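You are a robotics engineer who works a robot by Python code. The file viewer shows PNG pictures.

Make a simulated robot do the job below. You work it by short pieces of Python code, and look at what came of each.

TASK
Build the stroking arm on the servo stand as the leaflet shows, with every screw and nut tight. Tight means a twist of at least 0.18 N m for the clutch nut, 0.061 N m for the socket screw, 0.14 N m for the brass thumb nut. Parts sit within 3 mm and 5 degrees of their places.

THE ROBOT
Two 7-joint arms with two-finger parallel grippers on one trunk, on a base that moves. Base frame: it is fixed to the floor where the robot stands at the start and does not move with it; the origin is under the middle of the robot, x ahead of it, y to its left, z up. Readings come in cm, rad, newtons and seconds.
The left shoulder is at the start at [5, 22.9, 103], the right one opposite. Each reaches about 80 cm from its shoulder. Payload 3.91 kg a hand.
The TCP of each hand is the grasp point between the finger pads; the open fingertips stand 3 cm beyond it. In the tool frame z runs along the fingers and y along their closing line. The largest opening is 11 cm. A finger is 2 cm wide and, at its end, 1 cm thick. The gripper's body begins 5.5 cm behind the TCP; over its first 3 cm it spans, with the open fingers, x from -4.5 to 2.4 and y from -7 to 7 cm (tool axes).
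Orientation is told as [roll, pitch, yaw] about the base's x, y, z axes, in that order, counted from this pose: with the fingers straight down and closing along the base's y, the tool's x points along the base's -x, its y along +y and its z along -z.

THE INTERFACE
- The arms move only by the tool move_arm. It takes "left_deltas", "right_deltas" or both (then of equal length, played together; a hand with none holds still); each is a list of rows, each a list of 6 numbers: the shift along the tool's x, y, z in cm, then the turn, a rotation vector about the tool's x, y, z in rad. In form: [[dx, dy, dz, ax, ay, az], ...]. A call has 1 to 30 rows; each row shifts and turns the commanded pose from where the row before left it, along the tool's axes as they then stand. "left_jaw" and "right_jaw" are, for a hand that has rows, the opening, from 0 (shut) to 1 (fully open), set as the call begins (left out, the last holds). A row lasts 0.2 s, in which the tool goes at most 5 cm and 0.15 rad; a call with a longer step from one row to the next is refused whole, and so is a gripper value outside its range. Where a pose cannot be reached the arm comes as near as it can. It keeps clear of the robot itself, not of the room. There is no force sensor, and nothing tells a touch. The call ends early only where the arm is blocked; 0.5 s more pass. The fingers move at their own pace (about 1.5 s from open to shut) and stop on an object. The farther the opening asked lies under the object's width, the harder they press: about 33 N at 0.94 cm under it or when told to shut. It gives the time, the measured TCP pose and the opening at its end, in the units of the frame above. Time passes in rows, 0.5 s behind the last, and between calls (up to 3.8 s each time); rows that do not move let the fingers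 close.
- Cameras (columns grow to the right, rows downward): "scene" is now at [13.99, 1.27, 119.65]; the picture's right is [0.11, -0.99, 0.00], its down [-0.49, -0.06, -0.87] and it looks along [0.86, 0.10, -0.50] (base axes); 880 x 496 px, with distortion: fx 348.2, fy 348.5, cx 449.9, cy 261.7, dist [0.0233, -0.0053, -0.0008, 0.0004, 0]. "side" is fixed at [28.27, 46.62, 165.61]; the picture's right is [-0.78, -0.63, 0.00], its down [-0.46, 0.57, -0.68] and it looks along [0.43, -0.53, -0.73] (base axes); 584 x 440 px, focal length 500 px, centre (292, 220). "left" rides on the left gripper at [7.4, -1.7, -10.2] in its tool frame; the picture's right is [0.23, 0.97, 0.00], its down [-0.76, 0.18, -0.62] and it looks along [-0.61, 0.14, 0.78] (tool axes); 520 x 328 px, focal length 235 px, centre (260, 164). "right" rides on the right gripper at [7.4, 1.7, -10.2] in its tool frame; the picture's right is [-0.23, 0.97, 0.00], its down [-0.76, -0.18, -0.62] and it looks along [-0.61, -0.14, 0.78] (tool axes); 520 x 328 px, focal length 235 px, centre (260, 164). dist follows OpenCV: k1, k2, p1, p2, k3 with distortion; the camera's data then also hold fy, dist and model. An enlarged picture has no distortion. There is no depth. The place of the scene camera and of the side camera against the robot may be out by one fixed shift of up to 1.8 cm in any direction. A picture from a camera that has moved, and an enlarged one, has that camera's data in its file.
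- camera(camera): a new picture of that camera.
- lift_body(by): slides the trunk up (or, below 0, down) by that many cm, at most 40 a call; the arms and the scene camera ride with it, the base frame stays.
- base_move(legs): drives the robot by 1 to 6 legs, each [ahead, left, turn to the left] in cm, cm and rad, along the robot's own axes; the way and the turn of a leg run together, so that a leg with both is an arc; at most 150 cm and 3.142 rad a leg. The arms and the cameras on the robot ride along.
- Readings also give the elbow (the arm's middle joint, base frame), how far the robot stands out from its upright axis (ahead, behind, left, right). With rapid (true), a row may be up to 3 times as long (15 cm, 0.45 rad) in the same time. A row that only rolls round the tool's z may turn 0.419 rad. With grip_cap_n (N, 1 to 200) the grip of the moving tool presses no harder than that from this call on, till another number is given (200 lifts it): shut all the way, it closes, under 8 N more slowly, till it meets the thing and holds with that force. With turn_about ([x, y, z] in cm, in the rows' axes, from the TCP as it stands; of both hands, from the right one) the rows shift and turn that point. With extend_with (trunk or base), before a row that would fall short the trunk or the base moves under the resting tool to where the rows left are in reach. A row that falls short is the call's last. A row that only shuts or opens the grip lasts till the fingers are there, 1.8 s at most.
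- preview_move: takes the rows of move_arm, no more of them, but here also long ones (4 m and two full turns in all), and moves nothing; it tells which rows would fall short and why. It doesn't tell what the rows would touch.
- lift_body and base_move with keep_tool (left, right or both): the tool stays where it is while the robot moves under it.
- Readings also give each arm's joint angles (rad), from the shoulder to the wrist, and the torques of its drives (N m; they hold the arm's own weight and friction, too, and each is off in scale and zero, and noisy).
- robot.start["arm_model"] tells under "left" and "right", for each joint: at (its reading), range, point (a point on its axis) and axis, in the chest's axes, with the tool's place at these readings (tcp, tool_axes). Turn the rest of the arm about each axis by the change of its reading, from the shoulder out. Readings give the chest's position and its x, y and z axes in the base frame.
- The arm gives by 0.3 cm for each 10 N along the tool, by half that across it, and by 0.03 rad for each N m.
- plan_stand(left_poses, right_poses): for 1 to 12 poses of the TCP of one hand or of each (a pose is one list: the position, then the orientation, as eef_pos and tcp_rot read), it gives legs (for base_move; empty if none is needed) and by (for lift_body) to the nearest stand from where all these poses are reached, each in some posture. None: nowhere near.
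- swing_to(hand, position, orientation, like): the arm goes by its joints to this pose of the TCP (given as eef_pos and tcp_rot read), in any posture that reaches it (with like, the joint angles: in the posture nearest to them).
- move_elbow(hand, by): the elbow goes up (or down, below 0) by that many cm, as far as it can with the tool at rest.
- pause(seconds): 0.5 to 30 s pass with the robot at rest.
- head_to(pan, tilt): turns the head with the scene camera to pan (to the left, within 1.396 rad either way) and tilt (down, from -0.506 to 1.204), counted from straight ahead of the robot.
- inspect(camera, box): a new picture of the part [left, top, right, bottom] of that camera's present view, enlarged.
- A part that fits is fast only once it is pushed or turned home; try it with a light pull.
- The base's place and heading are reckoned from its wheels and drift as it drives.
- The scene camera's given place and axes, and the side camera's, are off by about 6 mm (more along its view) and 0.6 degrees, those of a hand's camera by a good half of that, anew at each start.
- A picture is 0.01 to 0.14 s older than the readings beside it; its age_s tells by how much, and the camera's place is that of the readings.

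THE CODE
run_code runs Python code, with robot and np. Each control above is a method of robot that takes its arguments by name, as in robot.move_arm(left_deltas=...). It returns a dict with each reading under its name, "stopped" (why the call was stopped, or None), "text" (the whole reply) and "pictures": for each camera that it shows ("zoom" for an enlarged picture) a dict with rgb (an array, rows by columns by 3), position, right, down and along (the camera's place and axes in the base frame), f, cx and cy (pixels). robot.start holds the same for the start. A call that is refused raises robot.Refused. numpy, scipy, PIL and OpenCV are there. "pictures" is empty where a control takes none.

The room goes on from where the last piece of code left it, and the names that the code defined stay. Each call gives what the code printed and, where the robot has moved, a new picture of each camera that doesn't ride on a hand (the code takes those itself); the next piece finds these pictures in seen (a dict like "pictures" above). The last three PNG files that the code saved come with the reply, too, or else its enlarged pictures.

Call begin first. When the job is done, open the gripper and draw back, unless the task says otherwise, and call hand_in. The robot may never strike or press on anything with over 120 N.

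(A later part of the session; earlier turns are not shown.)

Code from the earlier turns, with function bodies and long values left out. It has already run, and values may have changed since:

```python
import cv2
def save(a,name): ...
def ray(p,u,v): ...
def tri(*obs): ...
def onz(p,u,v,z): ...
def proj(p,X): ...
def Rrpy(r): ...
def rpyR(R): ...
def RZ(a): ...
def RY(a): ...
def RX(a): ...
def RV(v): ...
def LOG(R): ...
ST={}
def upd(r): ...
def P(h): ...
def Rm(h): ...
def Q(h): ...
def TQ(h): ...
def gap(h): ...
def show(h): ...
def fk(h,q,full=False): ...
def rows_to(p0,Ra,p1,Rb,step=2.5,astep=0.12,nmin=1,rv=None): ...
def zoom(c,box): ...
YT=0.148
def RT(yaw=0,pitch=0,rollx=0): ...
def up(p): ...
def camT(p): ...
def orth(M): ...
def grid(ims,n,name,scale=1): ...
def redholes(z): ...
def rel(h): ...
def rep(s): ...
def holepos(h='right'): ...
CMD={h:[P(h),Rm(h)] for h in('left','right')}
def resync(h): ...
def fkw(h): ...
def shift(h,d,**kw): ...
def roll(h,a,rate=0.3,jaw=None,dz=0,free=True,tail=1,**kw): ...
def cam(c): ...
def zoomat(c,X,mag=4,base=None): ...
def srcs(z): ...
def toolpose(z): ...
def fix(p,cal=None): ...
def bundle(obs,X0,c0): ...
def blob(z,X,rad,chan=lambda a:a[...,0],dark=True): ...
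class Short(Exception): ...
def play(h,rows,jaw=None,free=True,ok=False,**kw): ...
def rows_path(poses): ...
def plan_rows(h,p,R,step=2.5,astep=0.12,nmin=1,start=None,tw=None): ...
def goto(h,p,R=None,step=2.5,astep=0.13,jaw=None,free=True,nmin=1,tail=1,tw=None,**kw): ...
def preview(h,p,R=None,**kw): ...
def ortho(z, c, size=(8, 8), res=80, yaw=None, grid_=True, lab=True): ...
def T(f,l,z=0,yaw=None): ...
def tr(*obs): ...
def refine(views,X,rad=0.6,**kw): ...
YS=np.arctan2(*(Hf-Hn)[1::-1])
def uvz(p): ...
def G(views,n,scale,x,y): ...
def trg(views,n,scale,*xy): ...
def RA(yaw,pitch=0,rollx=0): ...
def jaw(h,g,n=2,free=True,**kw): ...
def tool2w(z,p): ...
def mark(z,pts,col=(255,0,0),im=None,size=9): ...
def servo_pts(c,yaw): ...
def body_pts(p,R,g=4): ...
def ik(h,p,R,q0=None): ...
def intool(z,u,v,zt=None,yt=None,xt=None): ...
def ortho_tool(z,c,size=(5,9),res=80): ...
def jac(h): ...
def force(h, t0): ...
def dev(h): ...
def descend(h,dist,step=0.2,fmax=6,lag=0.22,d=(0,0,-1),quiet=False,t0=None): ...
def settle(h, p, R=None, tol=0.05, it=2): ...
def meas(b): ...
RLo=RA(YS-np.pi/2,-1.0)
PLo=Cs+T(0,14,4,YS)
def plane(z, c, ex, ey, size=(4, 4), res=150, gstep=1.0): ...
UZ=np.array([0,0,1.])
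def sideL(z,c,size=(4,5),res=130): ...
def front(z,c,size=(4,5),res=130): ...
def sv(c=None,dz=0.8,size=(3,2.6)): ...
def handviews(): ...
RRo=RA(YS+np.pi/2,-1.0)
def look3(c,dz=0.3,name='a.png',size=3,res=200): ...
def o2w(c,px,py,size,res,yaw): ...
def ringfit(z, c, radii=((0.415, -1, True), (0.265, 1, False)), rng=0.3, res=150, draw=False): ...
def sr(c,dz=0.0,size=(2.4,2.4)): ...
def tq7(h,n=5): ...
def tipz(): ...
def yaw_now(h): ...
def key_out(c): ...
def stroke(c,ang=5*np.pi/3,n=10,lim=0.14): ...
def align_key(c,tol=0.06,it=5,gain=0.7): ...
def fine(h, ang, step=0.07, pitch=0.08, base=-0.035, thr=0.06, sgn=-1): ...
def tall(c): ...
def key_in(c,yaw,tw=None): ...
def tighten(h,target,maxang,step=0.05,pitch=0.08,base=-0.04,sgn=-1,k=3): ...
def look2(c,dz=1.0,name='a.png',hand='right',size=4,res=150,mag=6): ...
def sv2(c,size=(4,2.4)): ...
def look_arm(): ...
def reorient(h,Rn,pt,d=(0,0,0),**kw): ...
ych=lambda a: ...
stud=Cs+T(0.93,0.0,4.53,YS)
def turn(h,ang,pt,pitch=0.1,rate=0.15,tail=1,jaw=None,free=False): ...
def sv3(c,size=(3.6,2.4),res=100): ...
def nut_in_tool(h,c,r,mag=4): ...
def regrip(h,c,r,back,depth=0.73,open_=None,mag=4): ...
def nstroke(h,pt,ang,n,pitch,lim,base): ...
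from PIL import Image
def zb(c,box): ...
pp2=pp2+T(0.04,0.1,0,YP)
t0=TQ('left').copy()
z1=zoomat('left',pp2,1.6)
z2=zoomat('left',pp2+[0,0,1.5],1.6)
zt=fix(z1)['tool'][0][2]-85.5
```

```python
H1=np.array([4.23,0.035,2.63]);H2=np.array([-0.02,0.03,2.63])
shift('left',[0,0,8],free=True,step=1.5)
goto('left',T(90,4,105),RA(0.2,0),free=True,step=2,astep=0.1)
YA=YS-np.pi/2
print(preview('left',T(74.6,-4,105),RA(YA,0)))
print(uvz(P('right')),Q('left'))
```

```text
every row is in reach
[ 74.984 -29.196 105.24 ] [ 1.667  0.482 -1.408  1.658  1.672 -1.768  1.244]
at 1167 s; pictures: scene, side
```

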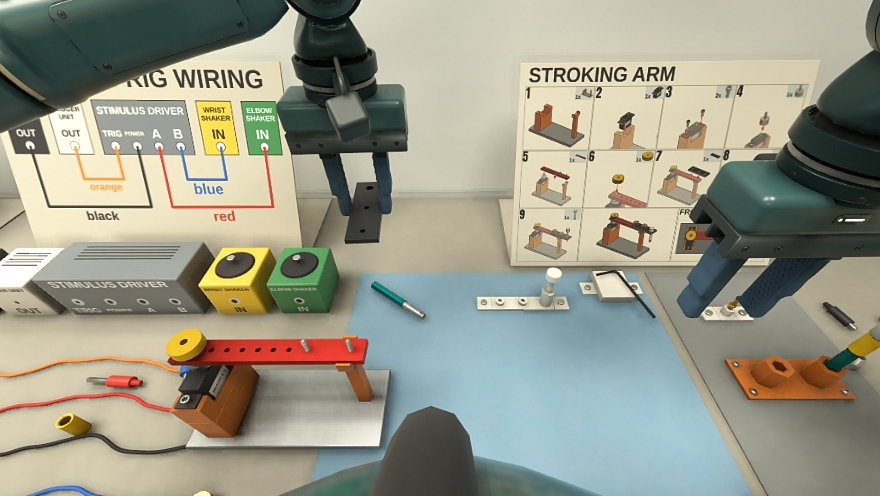

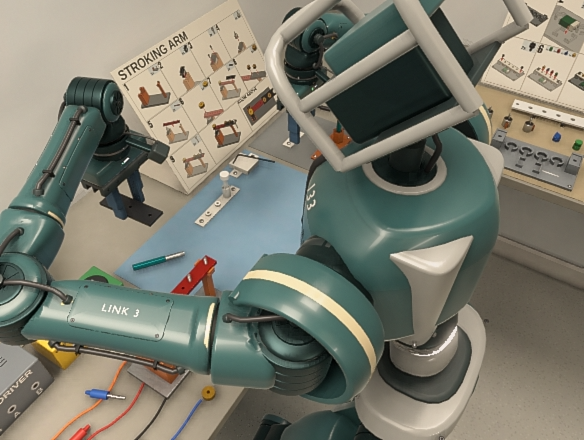

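```python
S1=stud+T(0,-11.4,0,YS);S2=stud+T(0,-15.6,0,YS);S1[2]=S2[2]=98.45;Sm=(S1+S2)/2
print(uvz(S1),uvz(S2))
V=[]
goto('left',T(82,3,105),RA(YA,0),free=True,step=2,astep=0.12)
for du in (6,-6):
    goto('left',S2+T(du,0.5,5.5,YS),RA(YA,0),free=True,step=2,tail=3)
    V.append(zoomat('left',Sm,3));print(Q('left'))
grid([ortho(z,Sm,(4,8),110,YA) for z in V],2,'a.png')
```

```text
[74.516  7.966 98.45 ] [74.458  3.766 98.45 ]
[ 1.63   0.588 -1.37   2.054  1.723 -1.749 -0.094]
[ 1.693  0.578 -1.318  2.436  1.878 -1.693  0.311]
at 1173 s; pictures: scene, side, a.png
```

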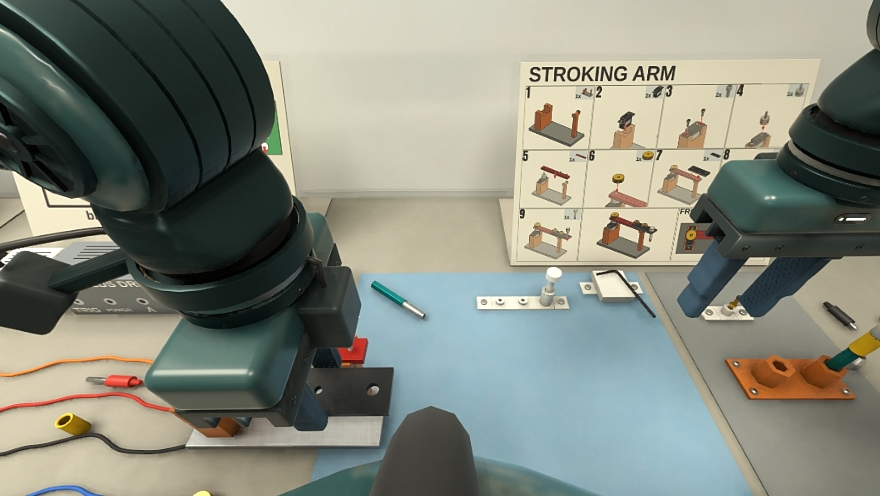

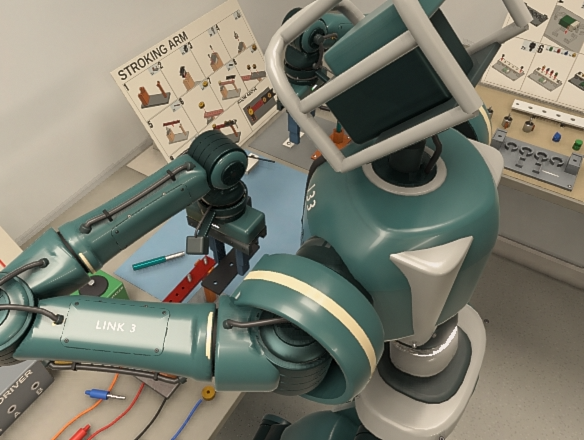

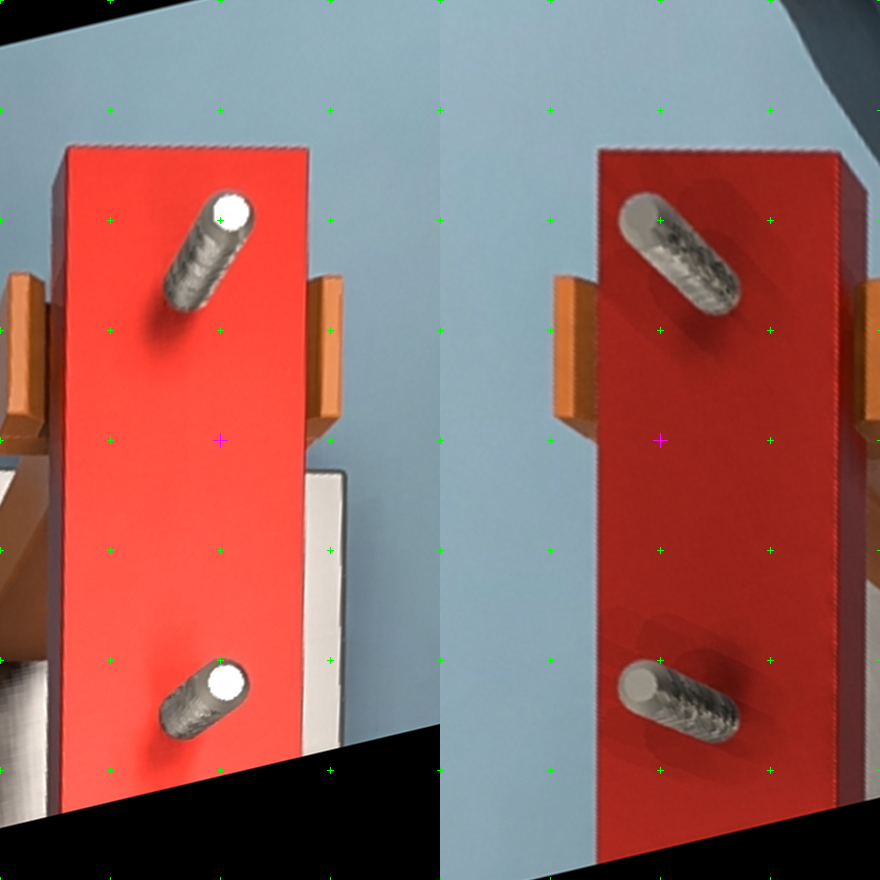

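```python
def op(z,c,size,res,yaw,x,y):
    W,H=size[0]*res,size[1]*res
    X=np.array(c,float)+T(-(y+.5-H/2)/res,-(x+.5-W/2)/res,0,yaw)
    return (z,*proj(fix(z),X))
a=(Sm,(4,8),110,YA)
S2n,e2=tr(op(V[0],*a,231.5,212),op(V[1],*a,200,215.5));S1n,e1=tr(op(V[0],*a,226,683),op(V[1],*a,199.5,685))
B2,e3=tr(op(V[0],*a,186,289),op(V[1],*a,279,293));B1,e4=tr(op(V[0],*a,182,718),op(V[1],*a,278,720))
print(S1n,e1,S2n,e2,np.linalg.norm(S1n-S2n),np.arctan2(*(S2n-S1n)[[1,0]])-YA);print(B1,B2)
S1,S2=S1n,S2n;Sm=(S1+S2)/2
goto('left',S2+[0,0,5.5],RA(YA,0),free=True,step=2,tail=2)
print(RRo,LOG(RLo@RT(-np.pi/2,0).T),PLo,uvz(PLo))
print(fix(cam('right'))['along'])
```

```text
[72.53  19.062 98.757] [0.009, 0.009] [73.057 14.934 98.815] [0.014, 0.014] 4.161872945587698 -0.007431506217344008
[72.523 19.053 97.228] [73.055 14.91  97.271]
[[ 0.072 -0.991 -0.113]
 [-0.535 -0.134  0.834]
 [-0.841  0.    -0.54 ]] [-0.99  -0.141 -0.013] [68.207 43.914 97.52 ] [73.937 33.376 97.52 ]
[ 0.617 -0.055 -0.785]
at 1175 s; pictures: scene, side
```

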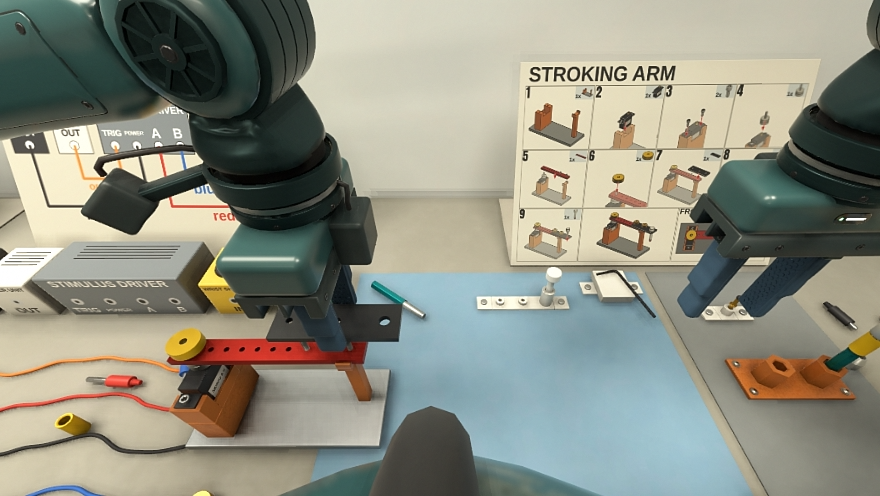

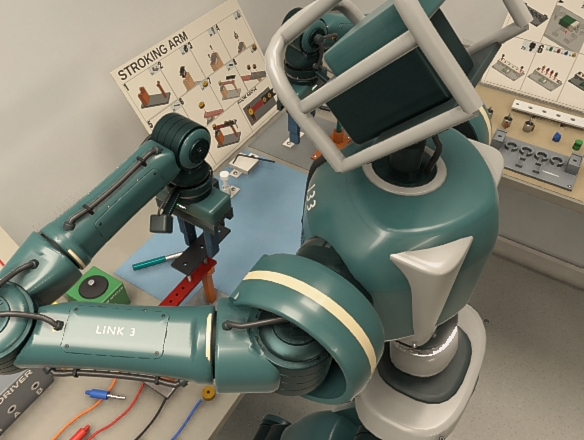

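```python
YA=YS-np.pi/2-0.0074
PRo=S2+T(1.7,-16.5,0.3,YS)
print(preview('right',PRo+T(0,-4,6),RRo))
goto('right',PRo+T(0,-4,6),RRo,free=True,jaw=1)
goto('right',PRo,RRo,free=True,step=1.5,tail=2)
print(Q('right'),fix(cam('right'))['position'],uvz(fix(cam('right'))['position']))
Rp=RA(YA,0)
ptar=S2-Rp@(H2+[0,0,0.45])
goto('left',ptar+[0,0,0.6],Rp,free=True,step=1,tail=3)
def lookp(name='a.png',zc=None):
    zl=zoomat('left',S1,6);zl2=zoomat('left',S2,6);zr=zoomat('right',S2,6);s=zoomat('scene',Sm,9)
    t,R=fix(zl)['tool'];h1=t+R@H1;h2=t+R@H2
    print('h1',RZ(-YA)@(h1-S1),'h2',RZ(-YA)@(h2-S2))
    grid([ortho(zl,S1,(2.5,2.5),180,YA),ortho(zl2,S2,(2.5,2.5),180,YA),plane(zr,S2,T(-1,0,0,YS),UZ,(5,2.5),180,0.5)],3,name)
    Image.fromarray(s['rgb']).save('b.png')
lookp()
```

```text
every row is in reach
[ 1.199  1.154 -1.4    2.353 -1.274  0.66   2.506] [ 76.944 -14.415  98.802] [ 73.977 -25.603  98.802]
h1 [-0.028  0.014  1.09 ] h2 [0.06  0.03  1.043]
at 1186 s; pictures: scene, side, b.png
```

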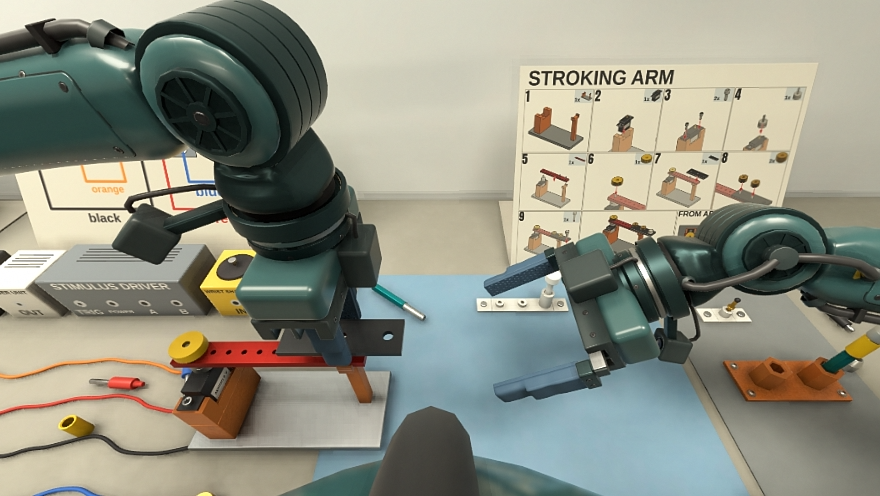

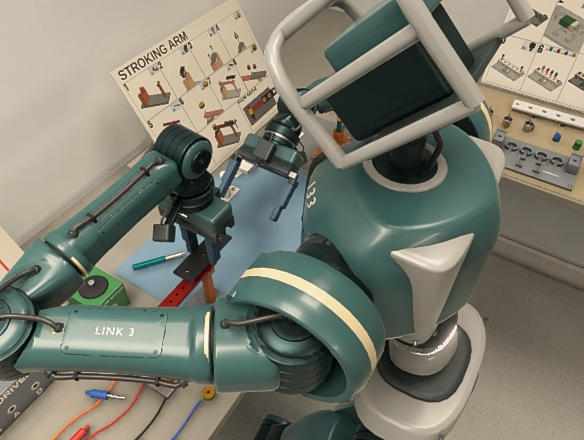

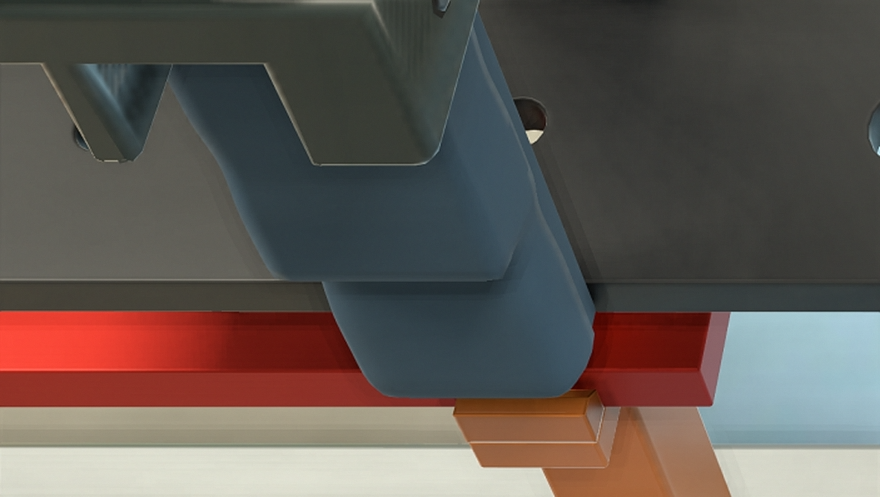

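```python
def hs(ims,name='a.png'):
    H=max(i.shape[0] for i in ims)
    a=np.hstack([np.pad(i,((0,H-i.shape[0]),(0,6),(0,0))) for i in ims]);im=Image.fromarray(a)
    if im.size[0]>1900: im=im.resize((1900,int(im.size[1]*1900/im.size[0])),Image.LANCZOS)
    im.save(name)
def lookp(name='a.png'):
    zl=zoomat('left',S1,6);zl2=zoomat('left',S2,6);zr=zoomat('right',S2,6)
    t,R=fix(zl)['tool'];h1=t+R@H1;h2=t+R@H2
    print('h1',RZ(-YA)@(h1-S1),'h2',RZ(-YA)@(h2-S2))
    hs([ortho(zl,S1,(2.5,2.5),180,YA),ortho(zl2,S2,(2.5,2.5),180,YA),plane(zr,S2,T(-1,0,0,YS),UZ,(5,3),180,0.5)],name)
lookp()
```

```text
h1 [-0.028  0.014  1.09 ] h2 [0.06  0.03  1.043]
at 1186 s; pictures: a.png
```

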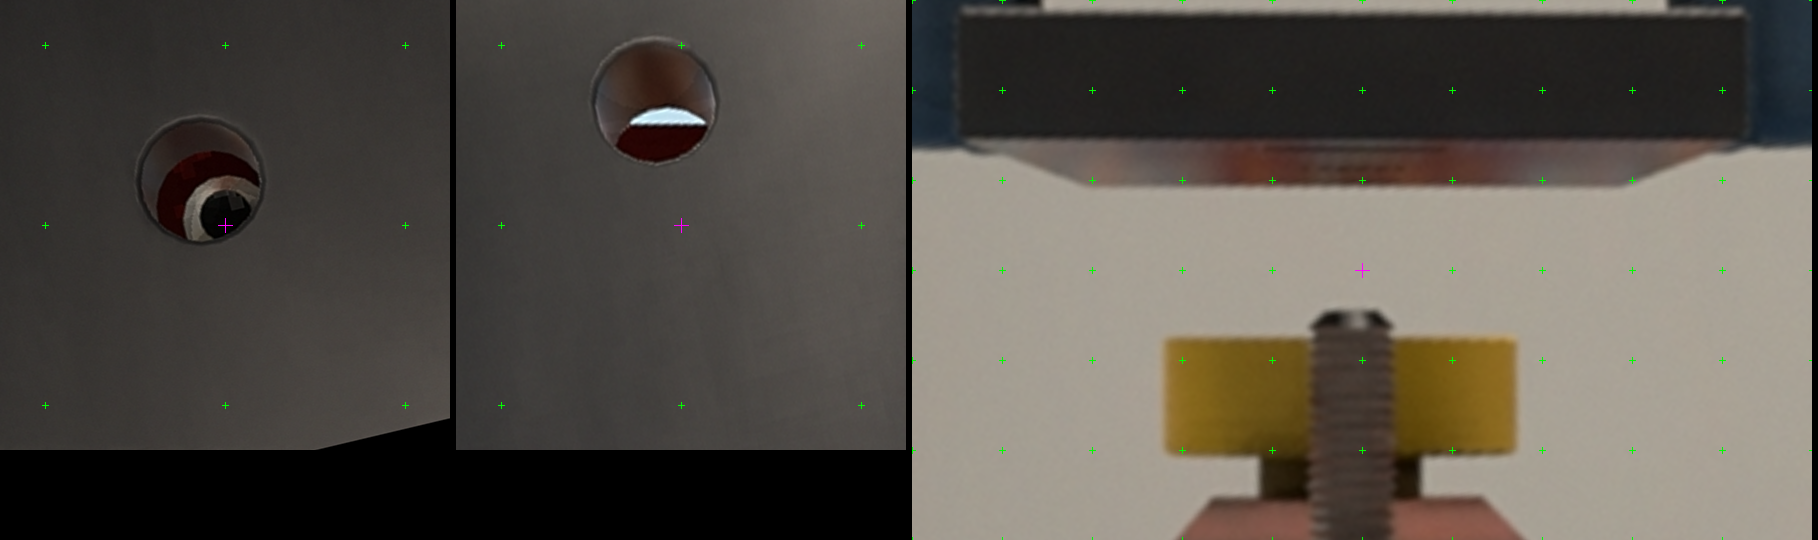

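```python
S1=S1+T(0.1,0.02,-0.17,YA);S2=S2+T(0.13,0.02,-0.22,YA);Sm=(S1+S2)/2
H1[2]=H2[2]=2.54;H1[0]+=0.02;H2[0]+=0.05
shift('left',T(0.13,0.02,-0.55,YA),free=False,tail=3)
lookp()
```

```text
h1 [0.032 0.015 0.761] h2 [0.06  0.028 0.766]
at 1187 s; pictures: scene, side, a.png
```

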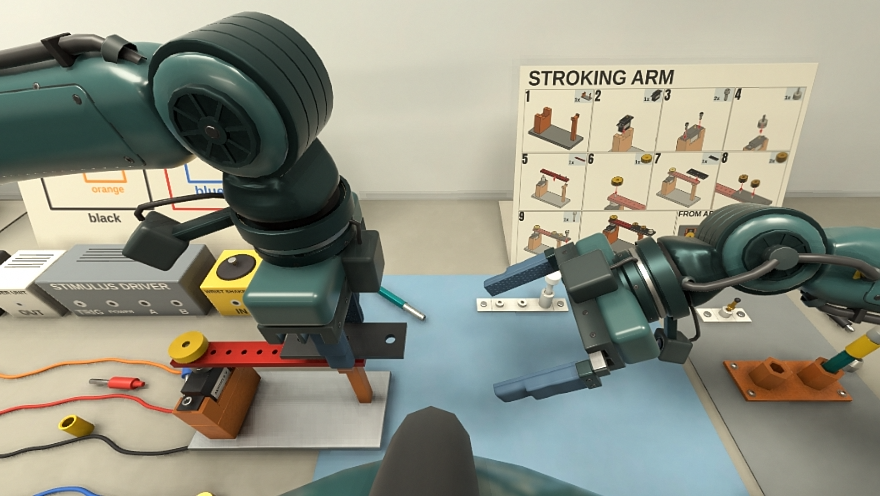

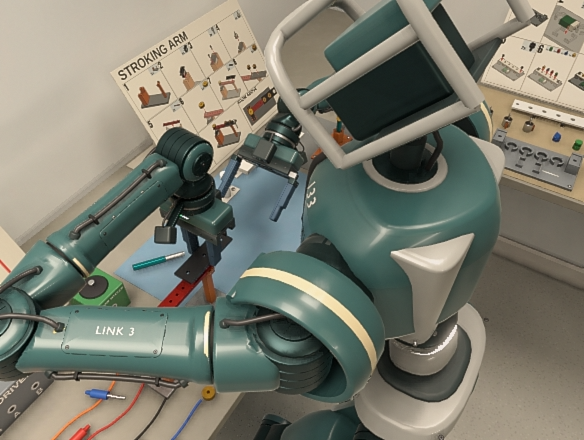

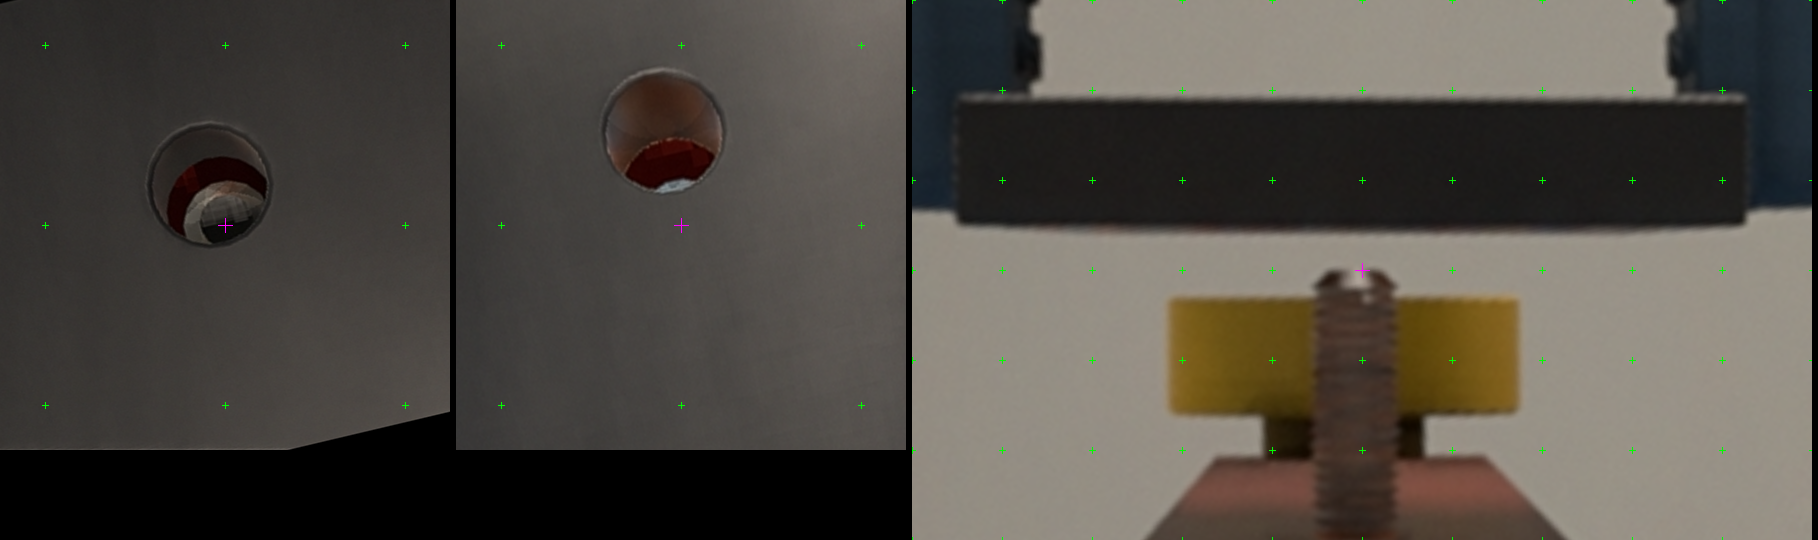

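```python
ok=descend('left',1.2,0.15,fmax=4,lag=0.22)
lookp()
```

```text
0 cmd z 101.80 dev [-0.    0.05  0.06] F [-0. -0. -0.]
1 cmd z 101.65 dev [0.   0.04 0.05] F [-0.3  0.   0.8]
2 cmd z 101.50 dev [-0.05  0.05  0.04] F [0.6 0.3 1.2]
3 cmd z 101.35 dev [-0.05  0.02  0.05] F [0.1 0.  0.1]
4 cmd z 101.20 dev [-0.09  0.03 -0.04] F [0.  0.2 0.6]
5 cmd z 101.05 dev [ 0.   -0.05 -0.03] F [-0.1  0.2  0.6]
6 cmd z 100.90 dev [ 0.01 -0.04  0.04] F [-0.   0.   0.6]
7 cmd z 100.75 dev [-0.03  0.06  0.02] F [0.  0.3 0.9]
h1 [-0.012  0.008 -0.421] h2 [ 0.016  0.02  -0.416]
at 1191 s; pictures: scene, side, a.png
```

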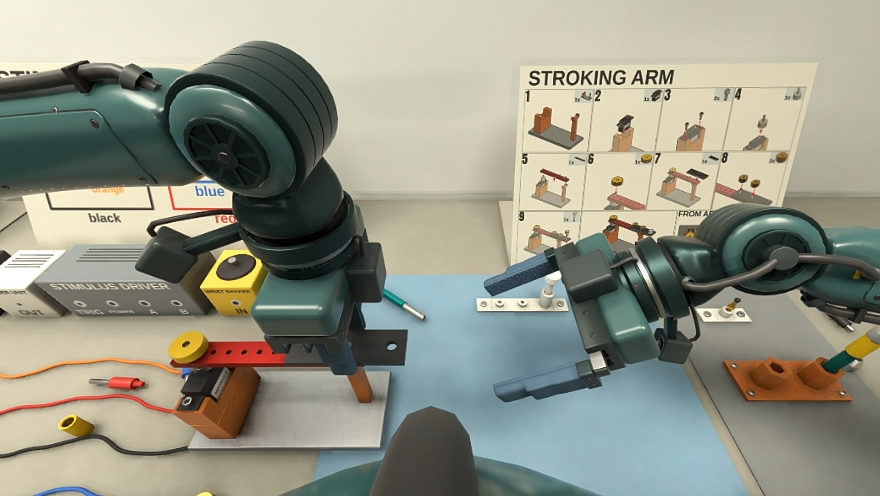

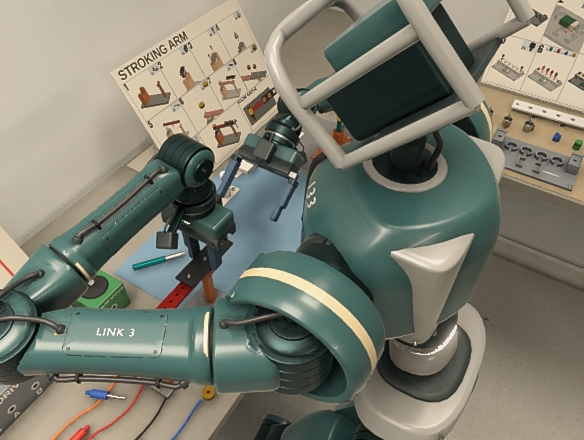

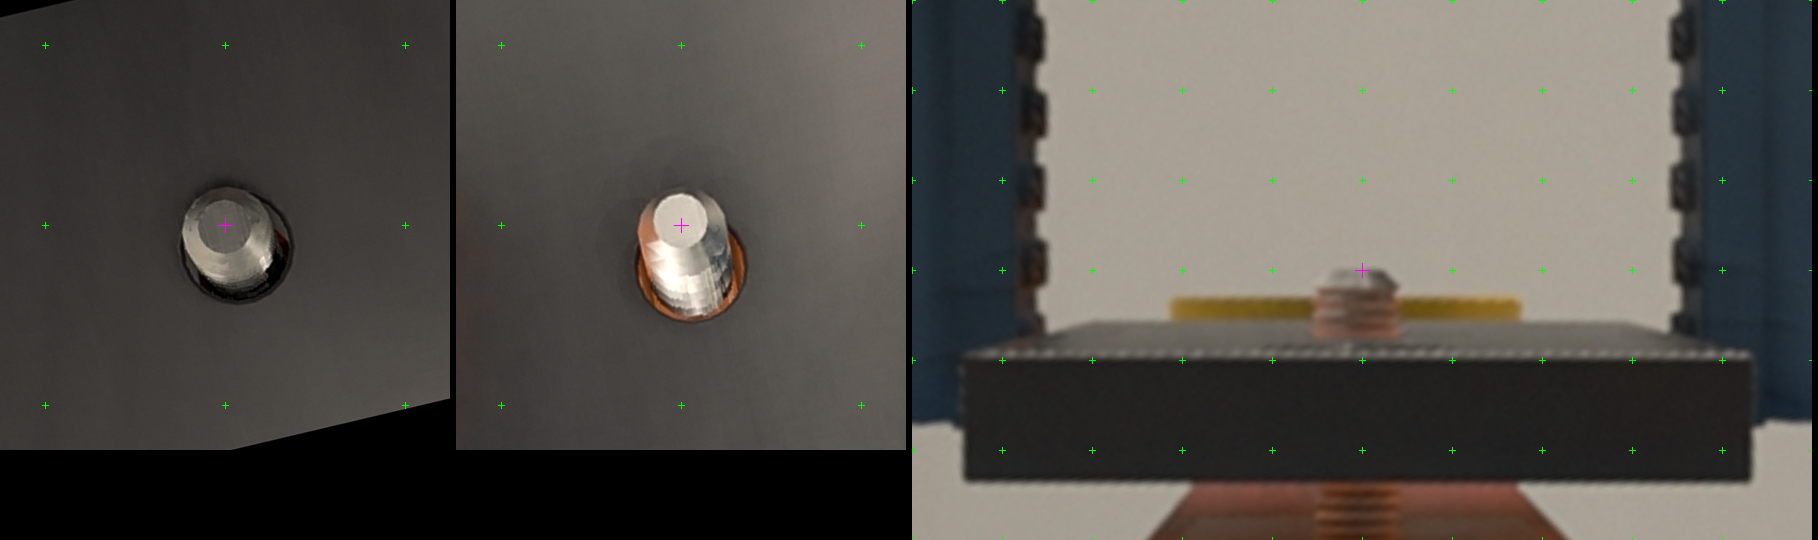

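```python
ok=descend('left',1.0,0.1,fmax=2.5,lag=0.16,t0=TQ('left').copy())
zr=zoomat('right',S2-[0,0,1],6);hs([plane(zr,S2-[0,0,1],T(-1,0,0,YS),UZ,(6,4),180,0.5)])
```

```text
0 cmd z 100.65 dev [ 0.02 -0.04  0.01] F [-0.   0.1 -0.2]
1 cmd z 100.55 dev [ 0.01 -0.02  0.04] F [ 0.1  0.  -0.3]
2 cmd z 100.45 dev [0.01 0.01 0.14] F [ 0.2 -0.4 -0.9]
3 cmd z 100.35 dev [ 0.09 -0.02  0.03] F [ 0.1 -0.2  0.1]
4 cmd z 100.25 dev [ 0.08 -0.02  0.13] F [ 0.2 -0.4 -1.2]
5 cmd z 100.15 dev [0.07 0.   0.06] F [ 0.2 -0.2  0. ]
6 cmd z 100.05 dev [ 0.09 -0.03  0.19] F [ 0.2 -0.2  1.7]
at 1195 s; pictures: scene, side, a.png
```

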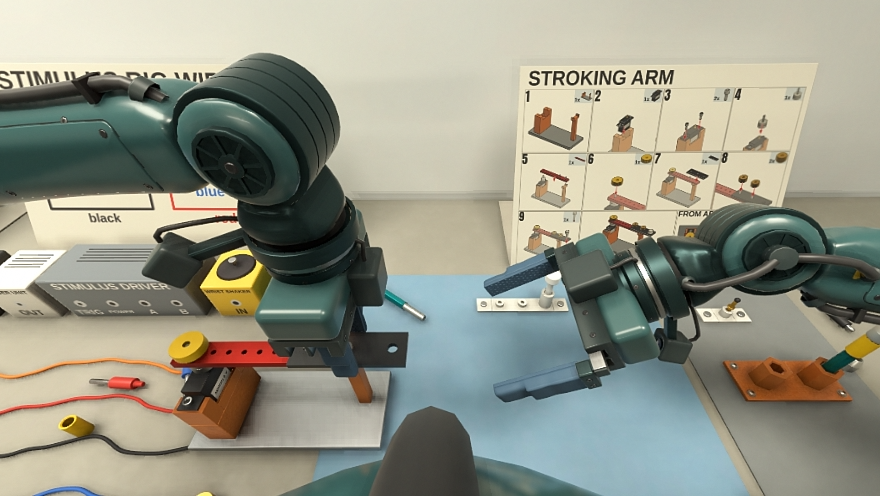

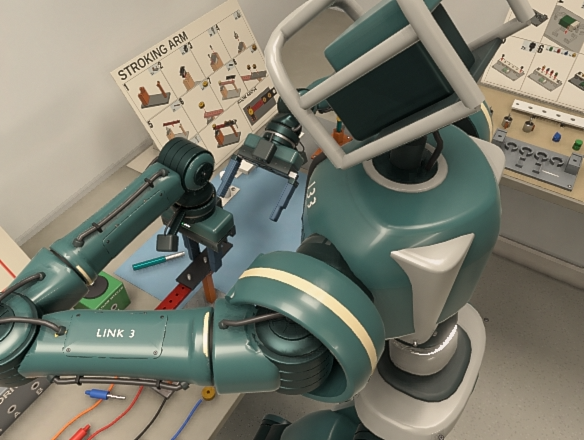

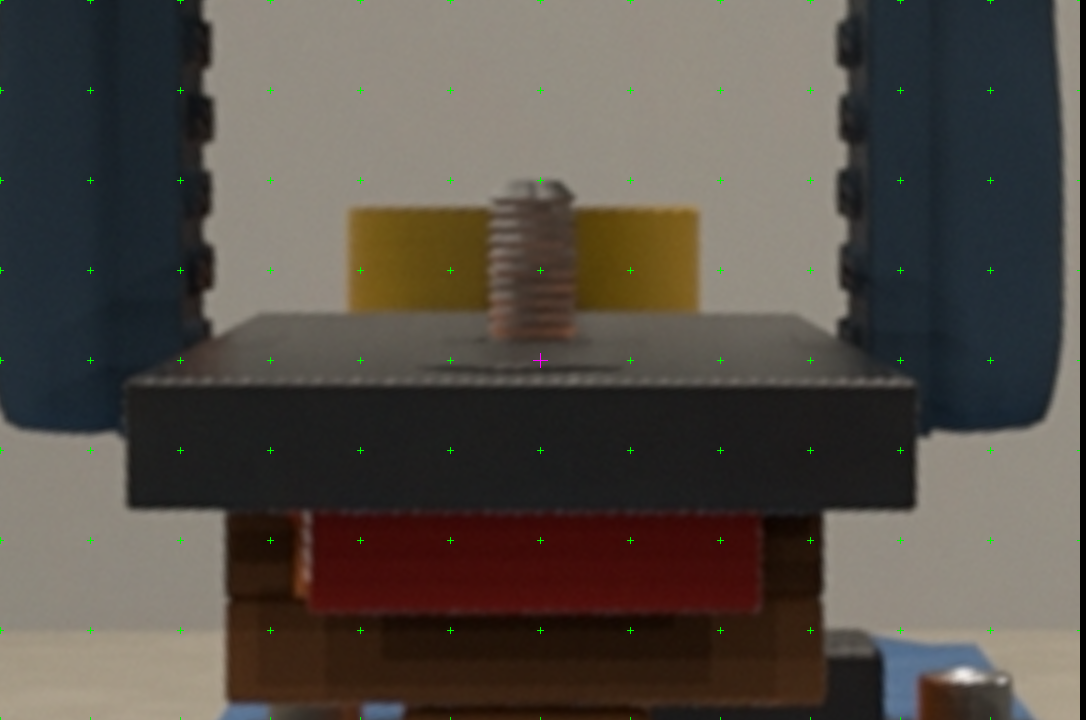

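```python
jaw('left',5.0,free=False)
shift('left',[0,0,4],free=True,step=1,tail=2)
zr=zoomat('right',S2-[0,0,1],6);zl=zoomat('left',S2-[0,0,0.9],1.8)
hs([plane(zr,S2-[0,0,1],T(-1,0,0,YS),UZ,(6,4),150,0.5),ortho(zl,S2-[0,0,0.9],(6,13),55,YA)])
```

```text
at 1197 s; pictures: scene, side, a.png
```

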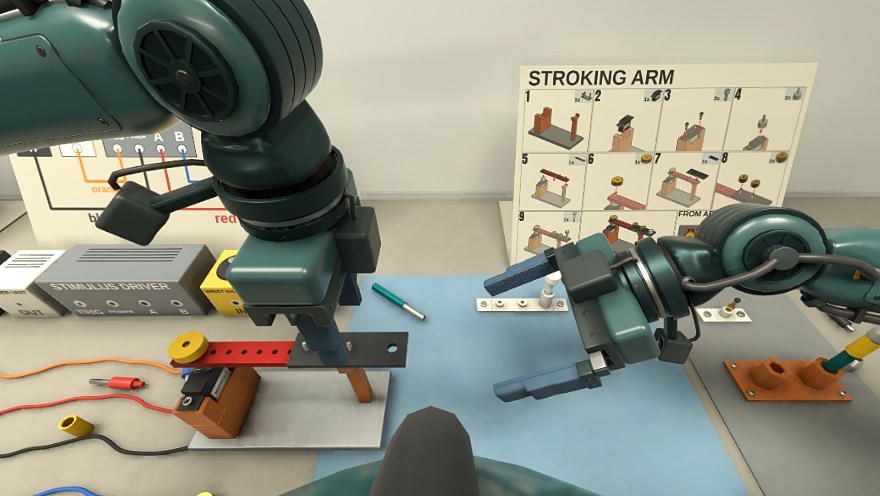

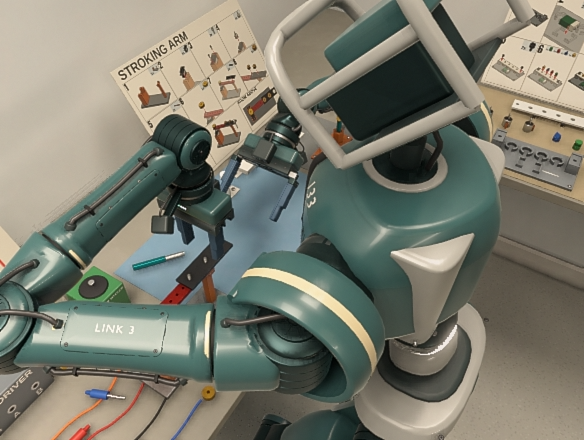

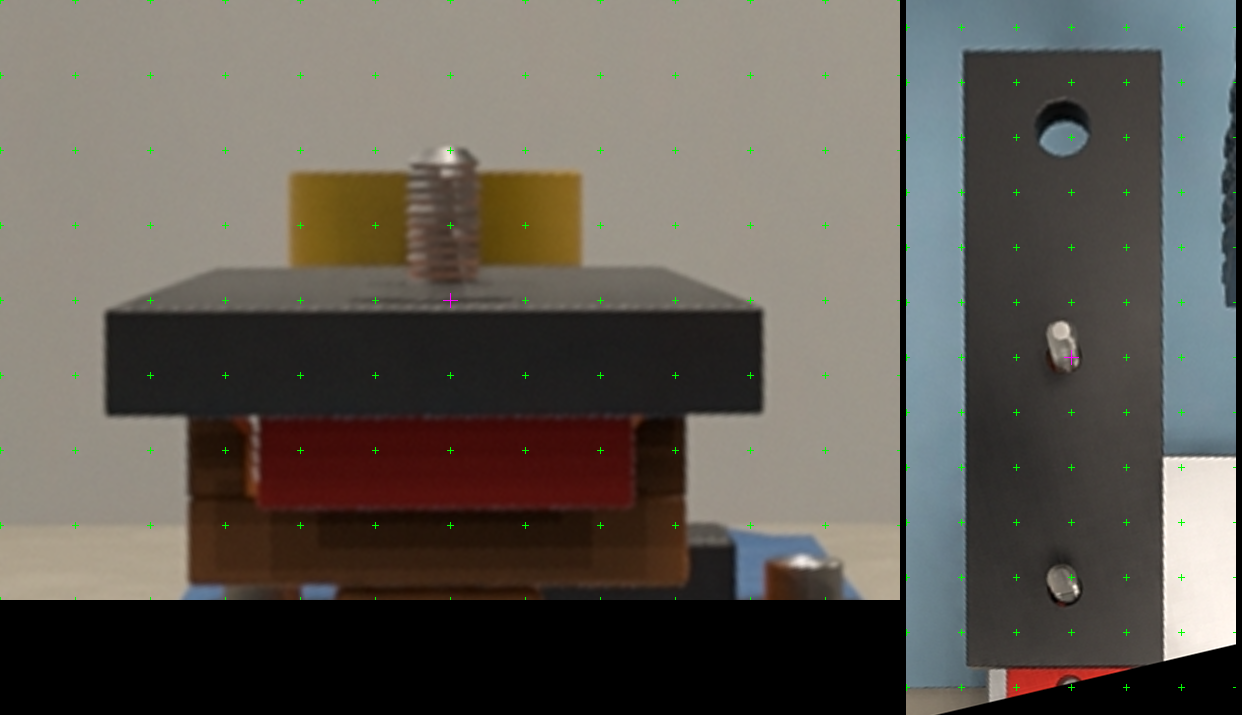

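```python
shift('left',[0,0,1.5],free=True)
goto('left',T(76,20,105.5),RT(0,0),free=True,jaw=4.0/11)
shift('right',T(0,-3,6),free=True)
goto('right',T(76,-22,105),RT(0,0),free=True,jaw=4.0/11)
r=robot.base_move(legs=[[-11,0,0]]);upd(r)
upd(robot.pause(seconds=1));resync('left');resync('right')
print(uvz(P('left')),uvz(P('right')),Q('left'),Q('right'),ST['chest position'])
```

```text
[ 64.888  20.132 105.58 ] [ 64.908 -21.982 104.96 ] [ 1.674  1.192 -1.346  2.313  1.815 -1.778  1.143] [ 1.55   0.876 -1.236  2.3   -1.367  1.815 -1.691] [33.38, -0.14, 116.03]
at 1213 s; pictures: scene, side
```

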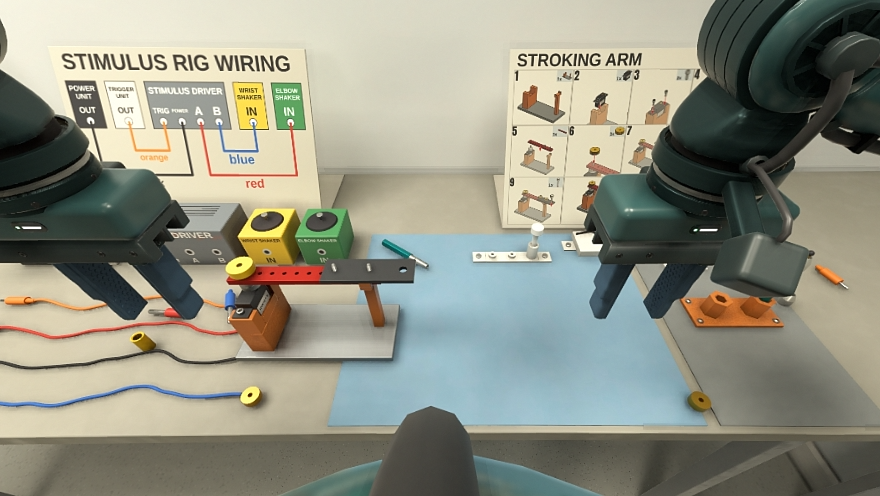

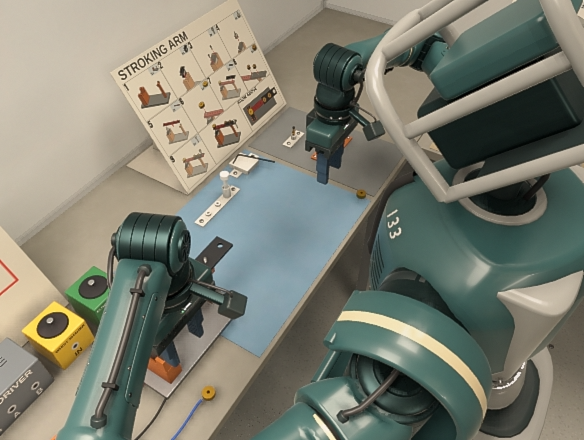

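```python
s=fix(cam('scene'));n1=onz(s,251,395,86.3);n2=onz(s,700,399,86.3);print(uvz(n1),uvz(n2))
V=[]
for du,dv in [(0,5),(0,-5)]:
    goto('left',[*(n1+T(du,dv,0))[:2],103.5] ,RT(0,0),free=True,step=2,tail=3,jaw=8/11)
    V.append(zoomat('left',n1,6));print(Q('left'))
goto('left',[*(n1+T(-1,0,0))[:2],97] ,RT(0,0),free=True,step=2,tail=3)
V.append(zoomat('left',n1,6));print(Q('left'))
hs([ortho(z,n1,(5,5),120,YT) for z in V])
Image.fromarray(zoomat('scene',n1,12)['rgb']).save('b.png')
```

```text
[64.549 20.063 86.3  ] [ 64.188 -36.239  86.3  ]
[ 1.618  1.363 -1.337  2.304  1.765 -1.768  0.955]
[ 1.635  1.012 -1.361  2.334  1.78  -1.738  1.342]
[ 1.468  1.255 -1.438  2.407  1.576 -1.618  1.148]
at 1218 s; pictures: scene, side, a.png, b.png
```

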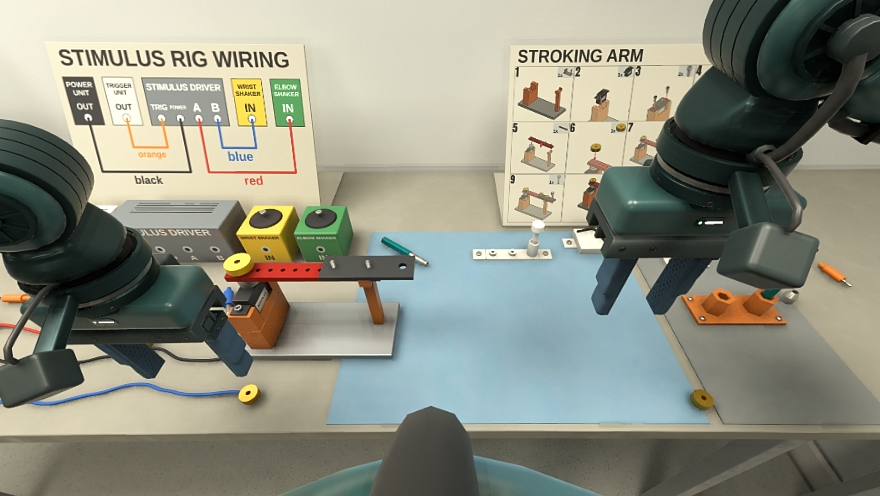

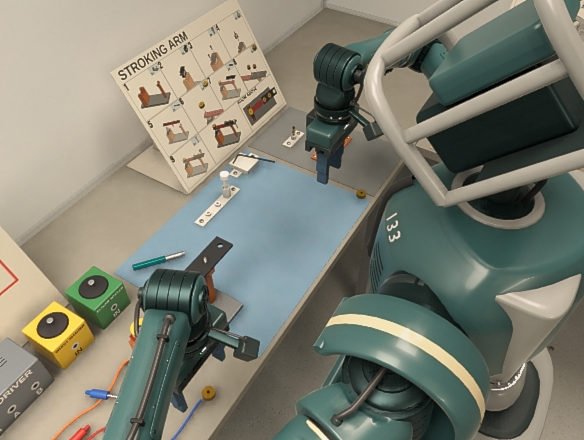

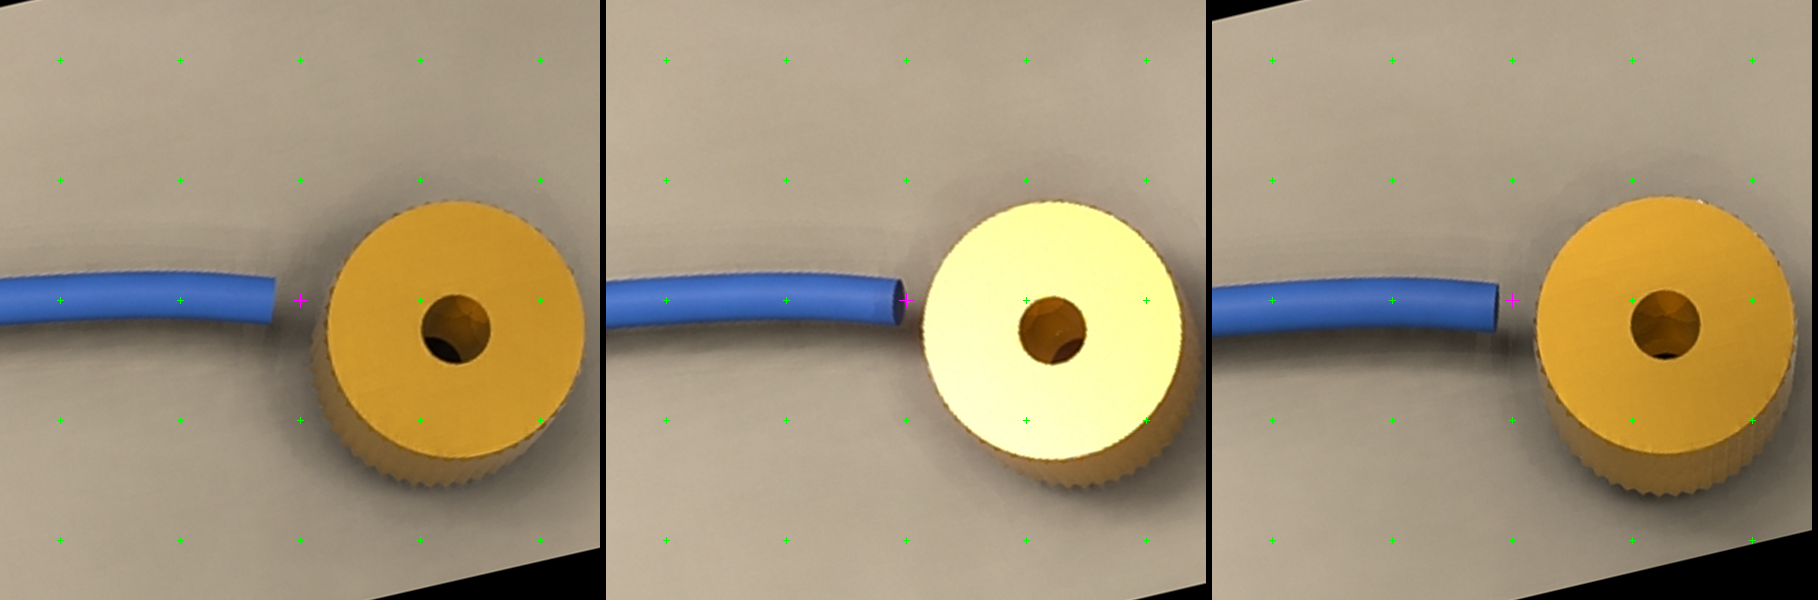

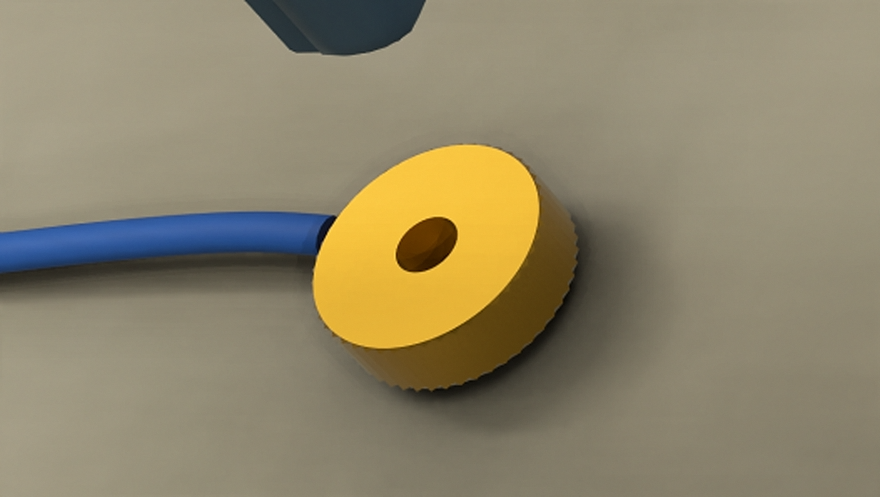

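```python
a=(n1,(5,5),120,YT)
N1,e=tr(op(V[0],*a,456,329),op(V[1],*a,1052.5-606,330),op(V[2],*a,1665.5-1212,324.5));print(N1,uvz(N1),e)
Cb,e=tr(op(V[0],*a,274,301),op(V[1],*a,899-606,302),op(V[2],*a,1496-1212,307));print(uvz(Cb),e)
```

```text
[60.769 28.058 86.527] [64.242 18.79  86.527] [0.008, 0.008, 0.013]
[64.65  20.223 85.881] [0.003, 0.007, 0.007]
at 1218 s; pictures: none, as the robot has not moved
```

```python
Rn=RT(0.925,0)
goto('left',[*(N1+T(-2,0,0))[:2],97],Rn,free=True,step=2,jaw=3.0/11)
goto('left',[*(N1+T(0,0,0))[:2],93.5],Rn,free=True,step=1,tail=2)
s=zoomat('scene',N1+T(4,0,8),4);sd=robot.inspect(camera='side',box=[100,300,280,436])['pictures']['zoom']
hs([s['rgb'],sd['rgb']]);c=cam('left');hs([cv2.resize(c['rgb'],None,fx=2,fy=2)],'b.png');print(Q('left'))
```

```text
[ 1.393  1.183 -1.485  2.375  1.466 -1.566  2.112]
at 1222 s; pictures: scene, side, a.png, b.png
```

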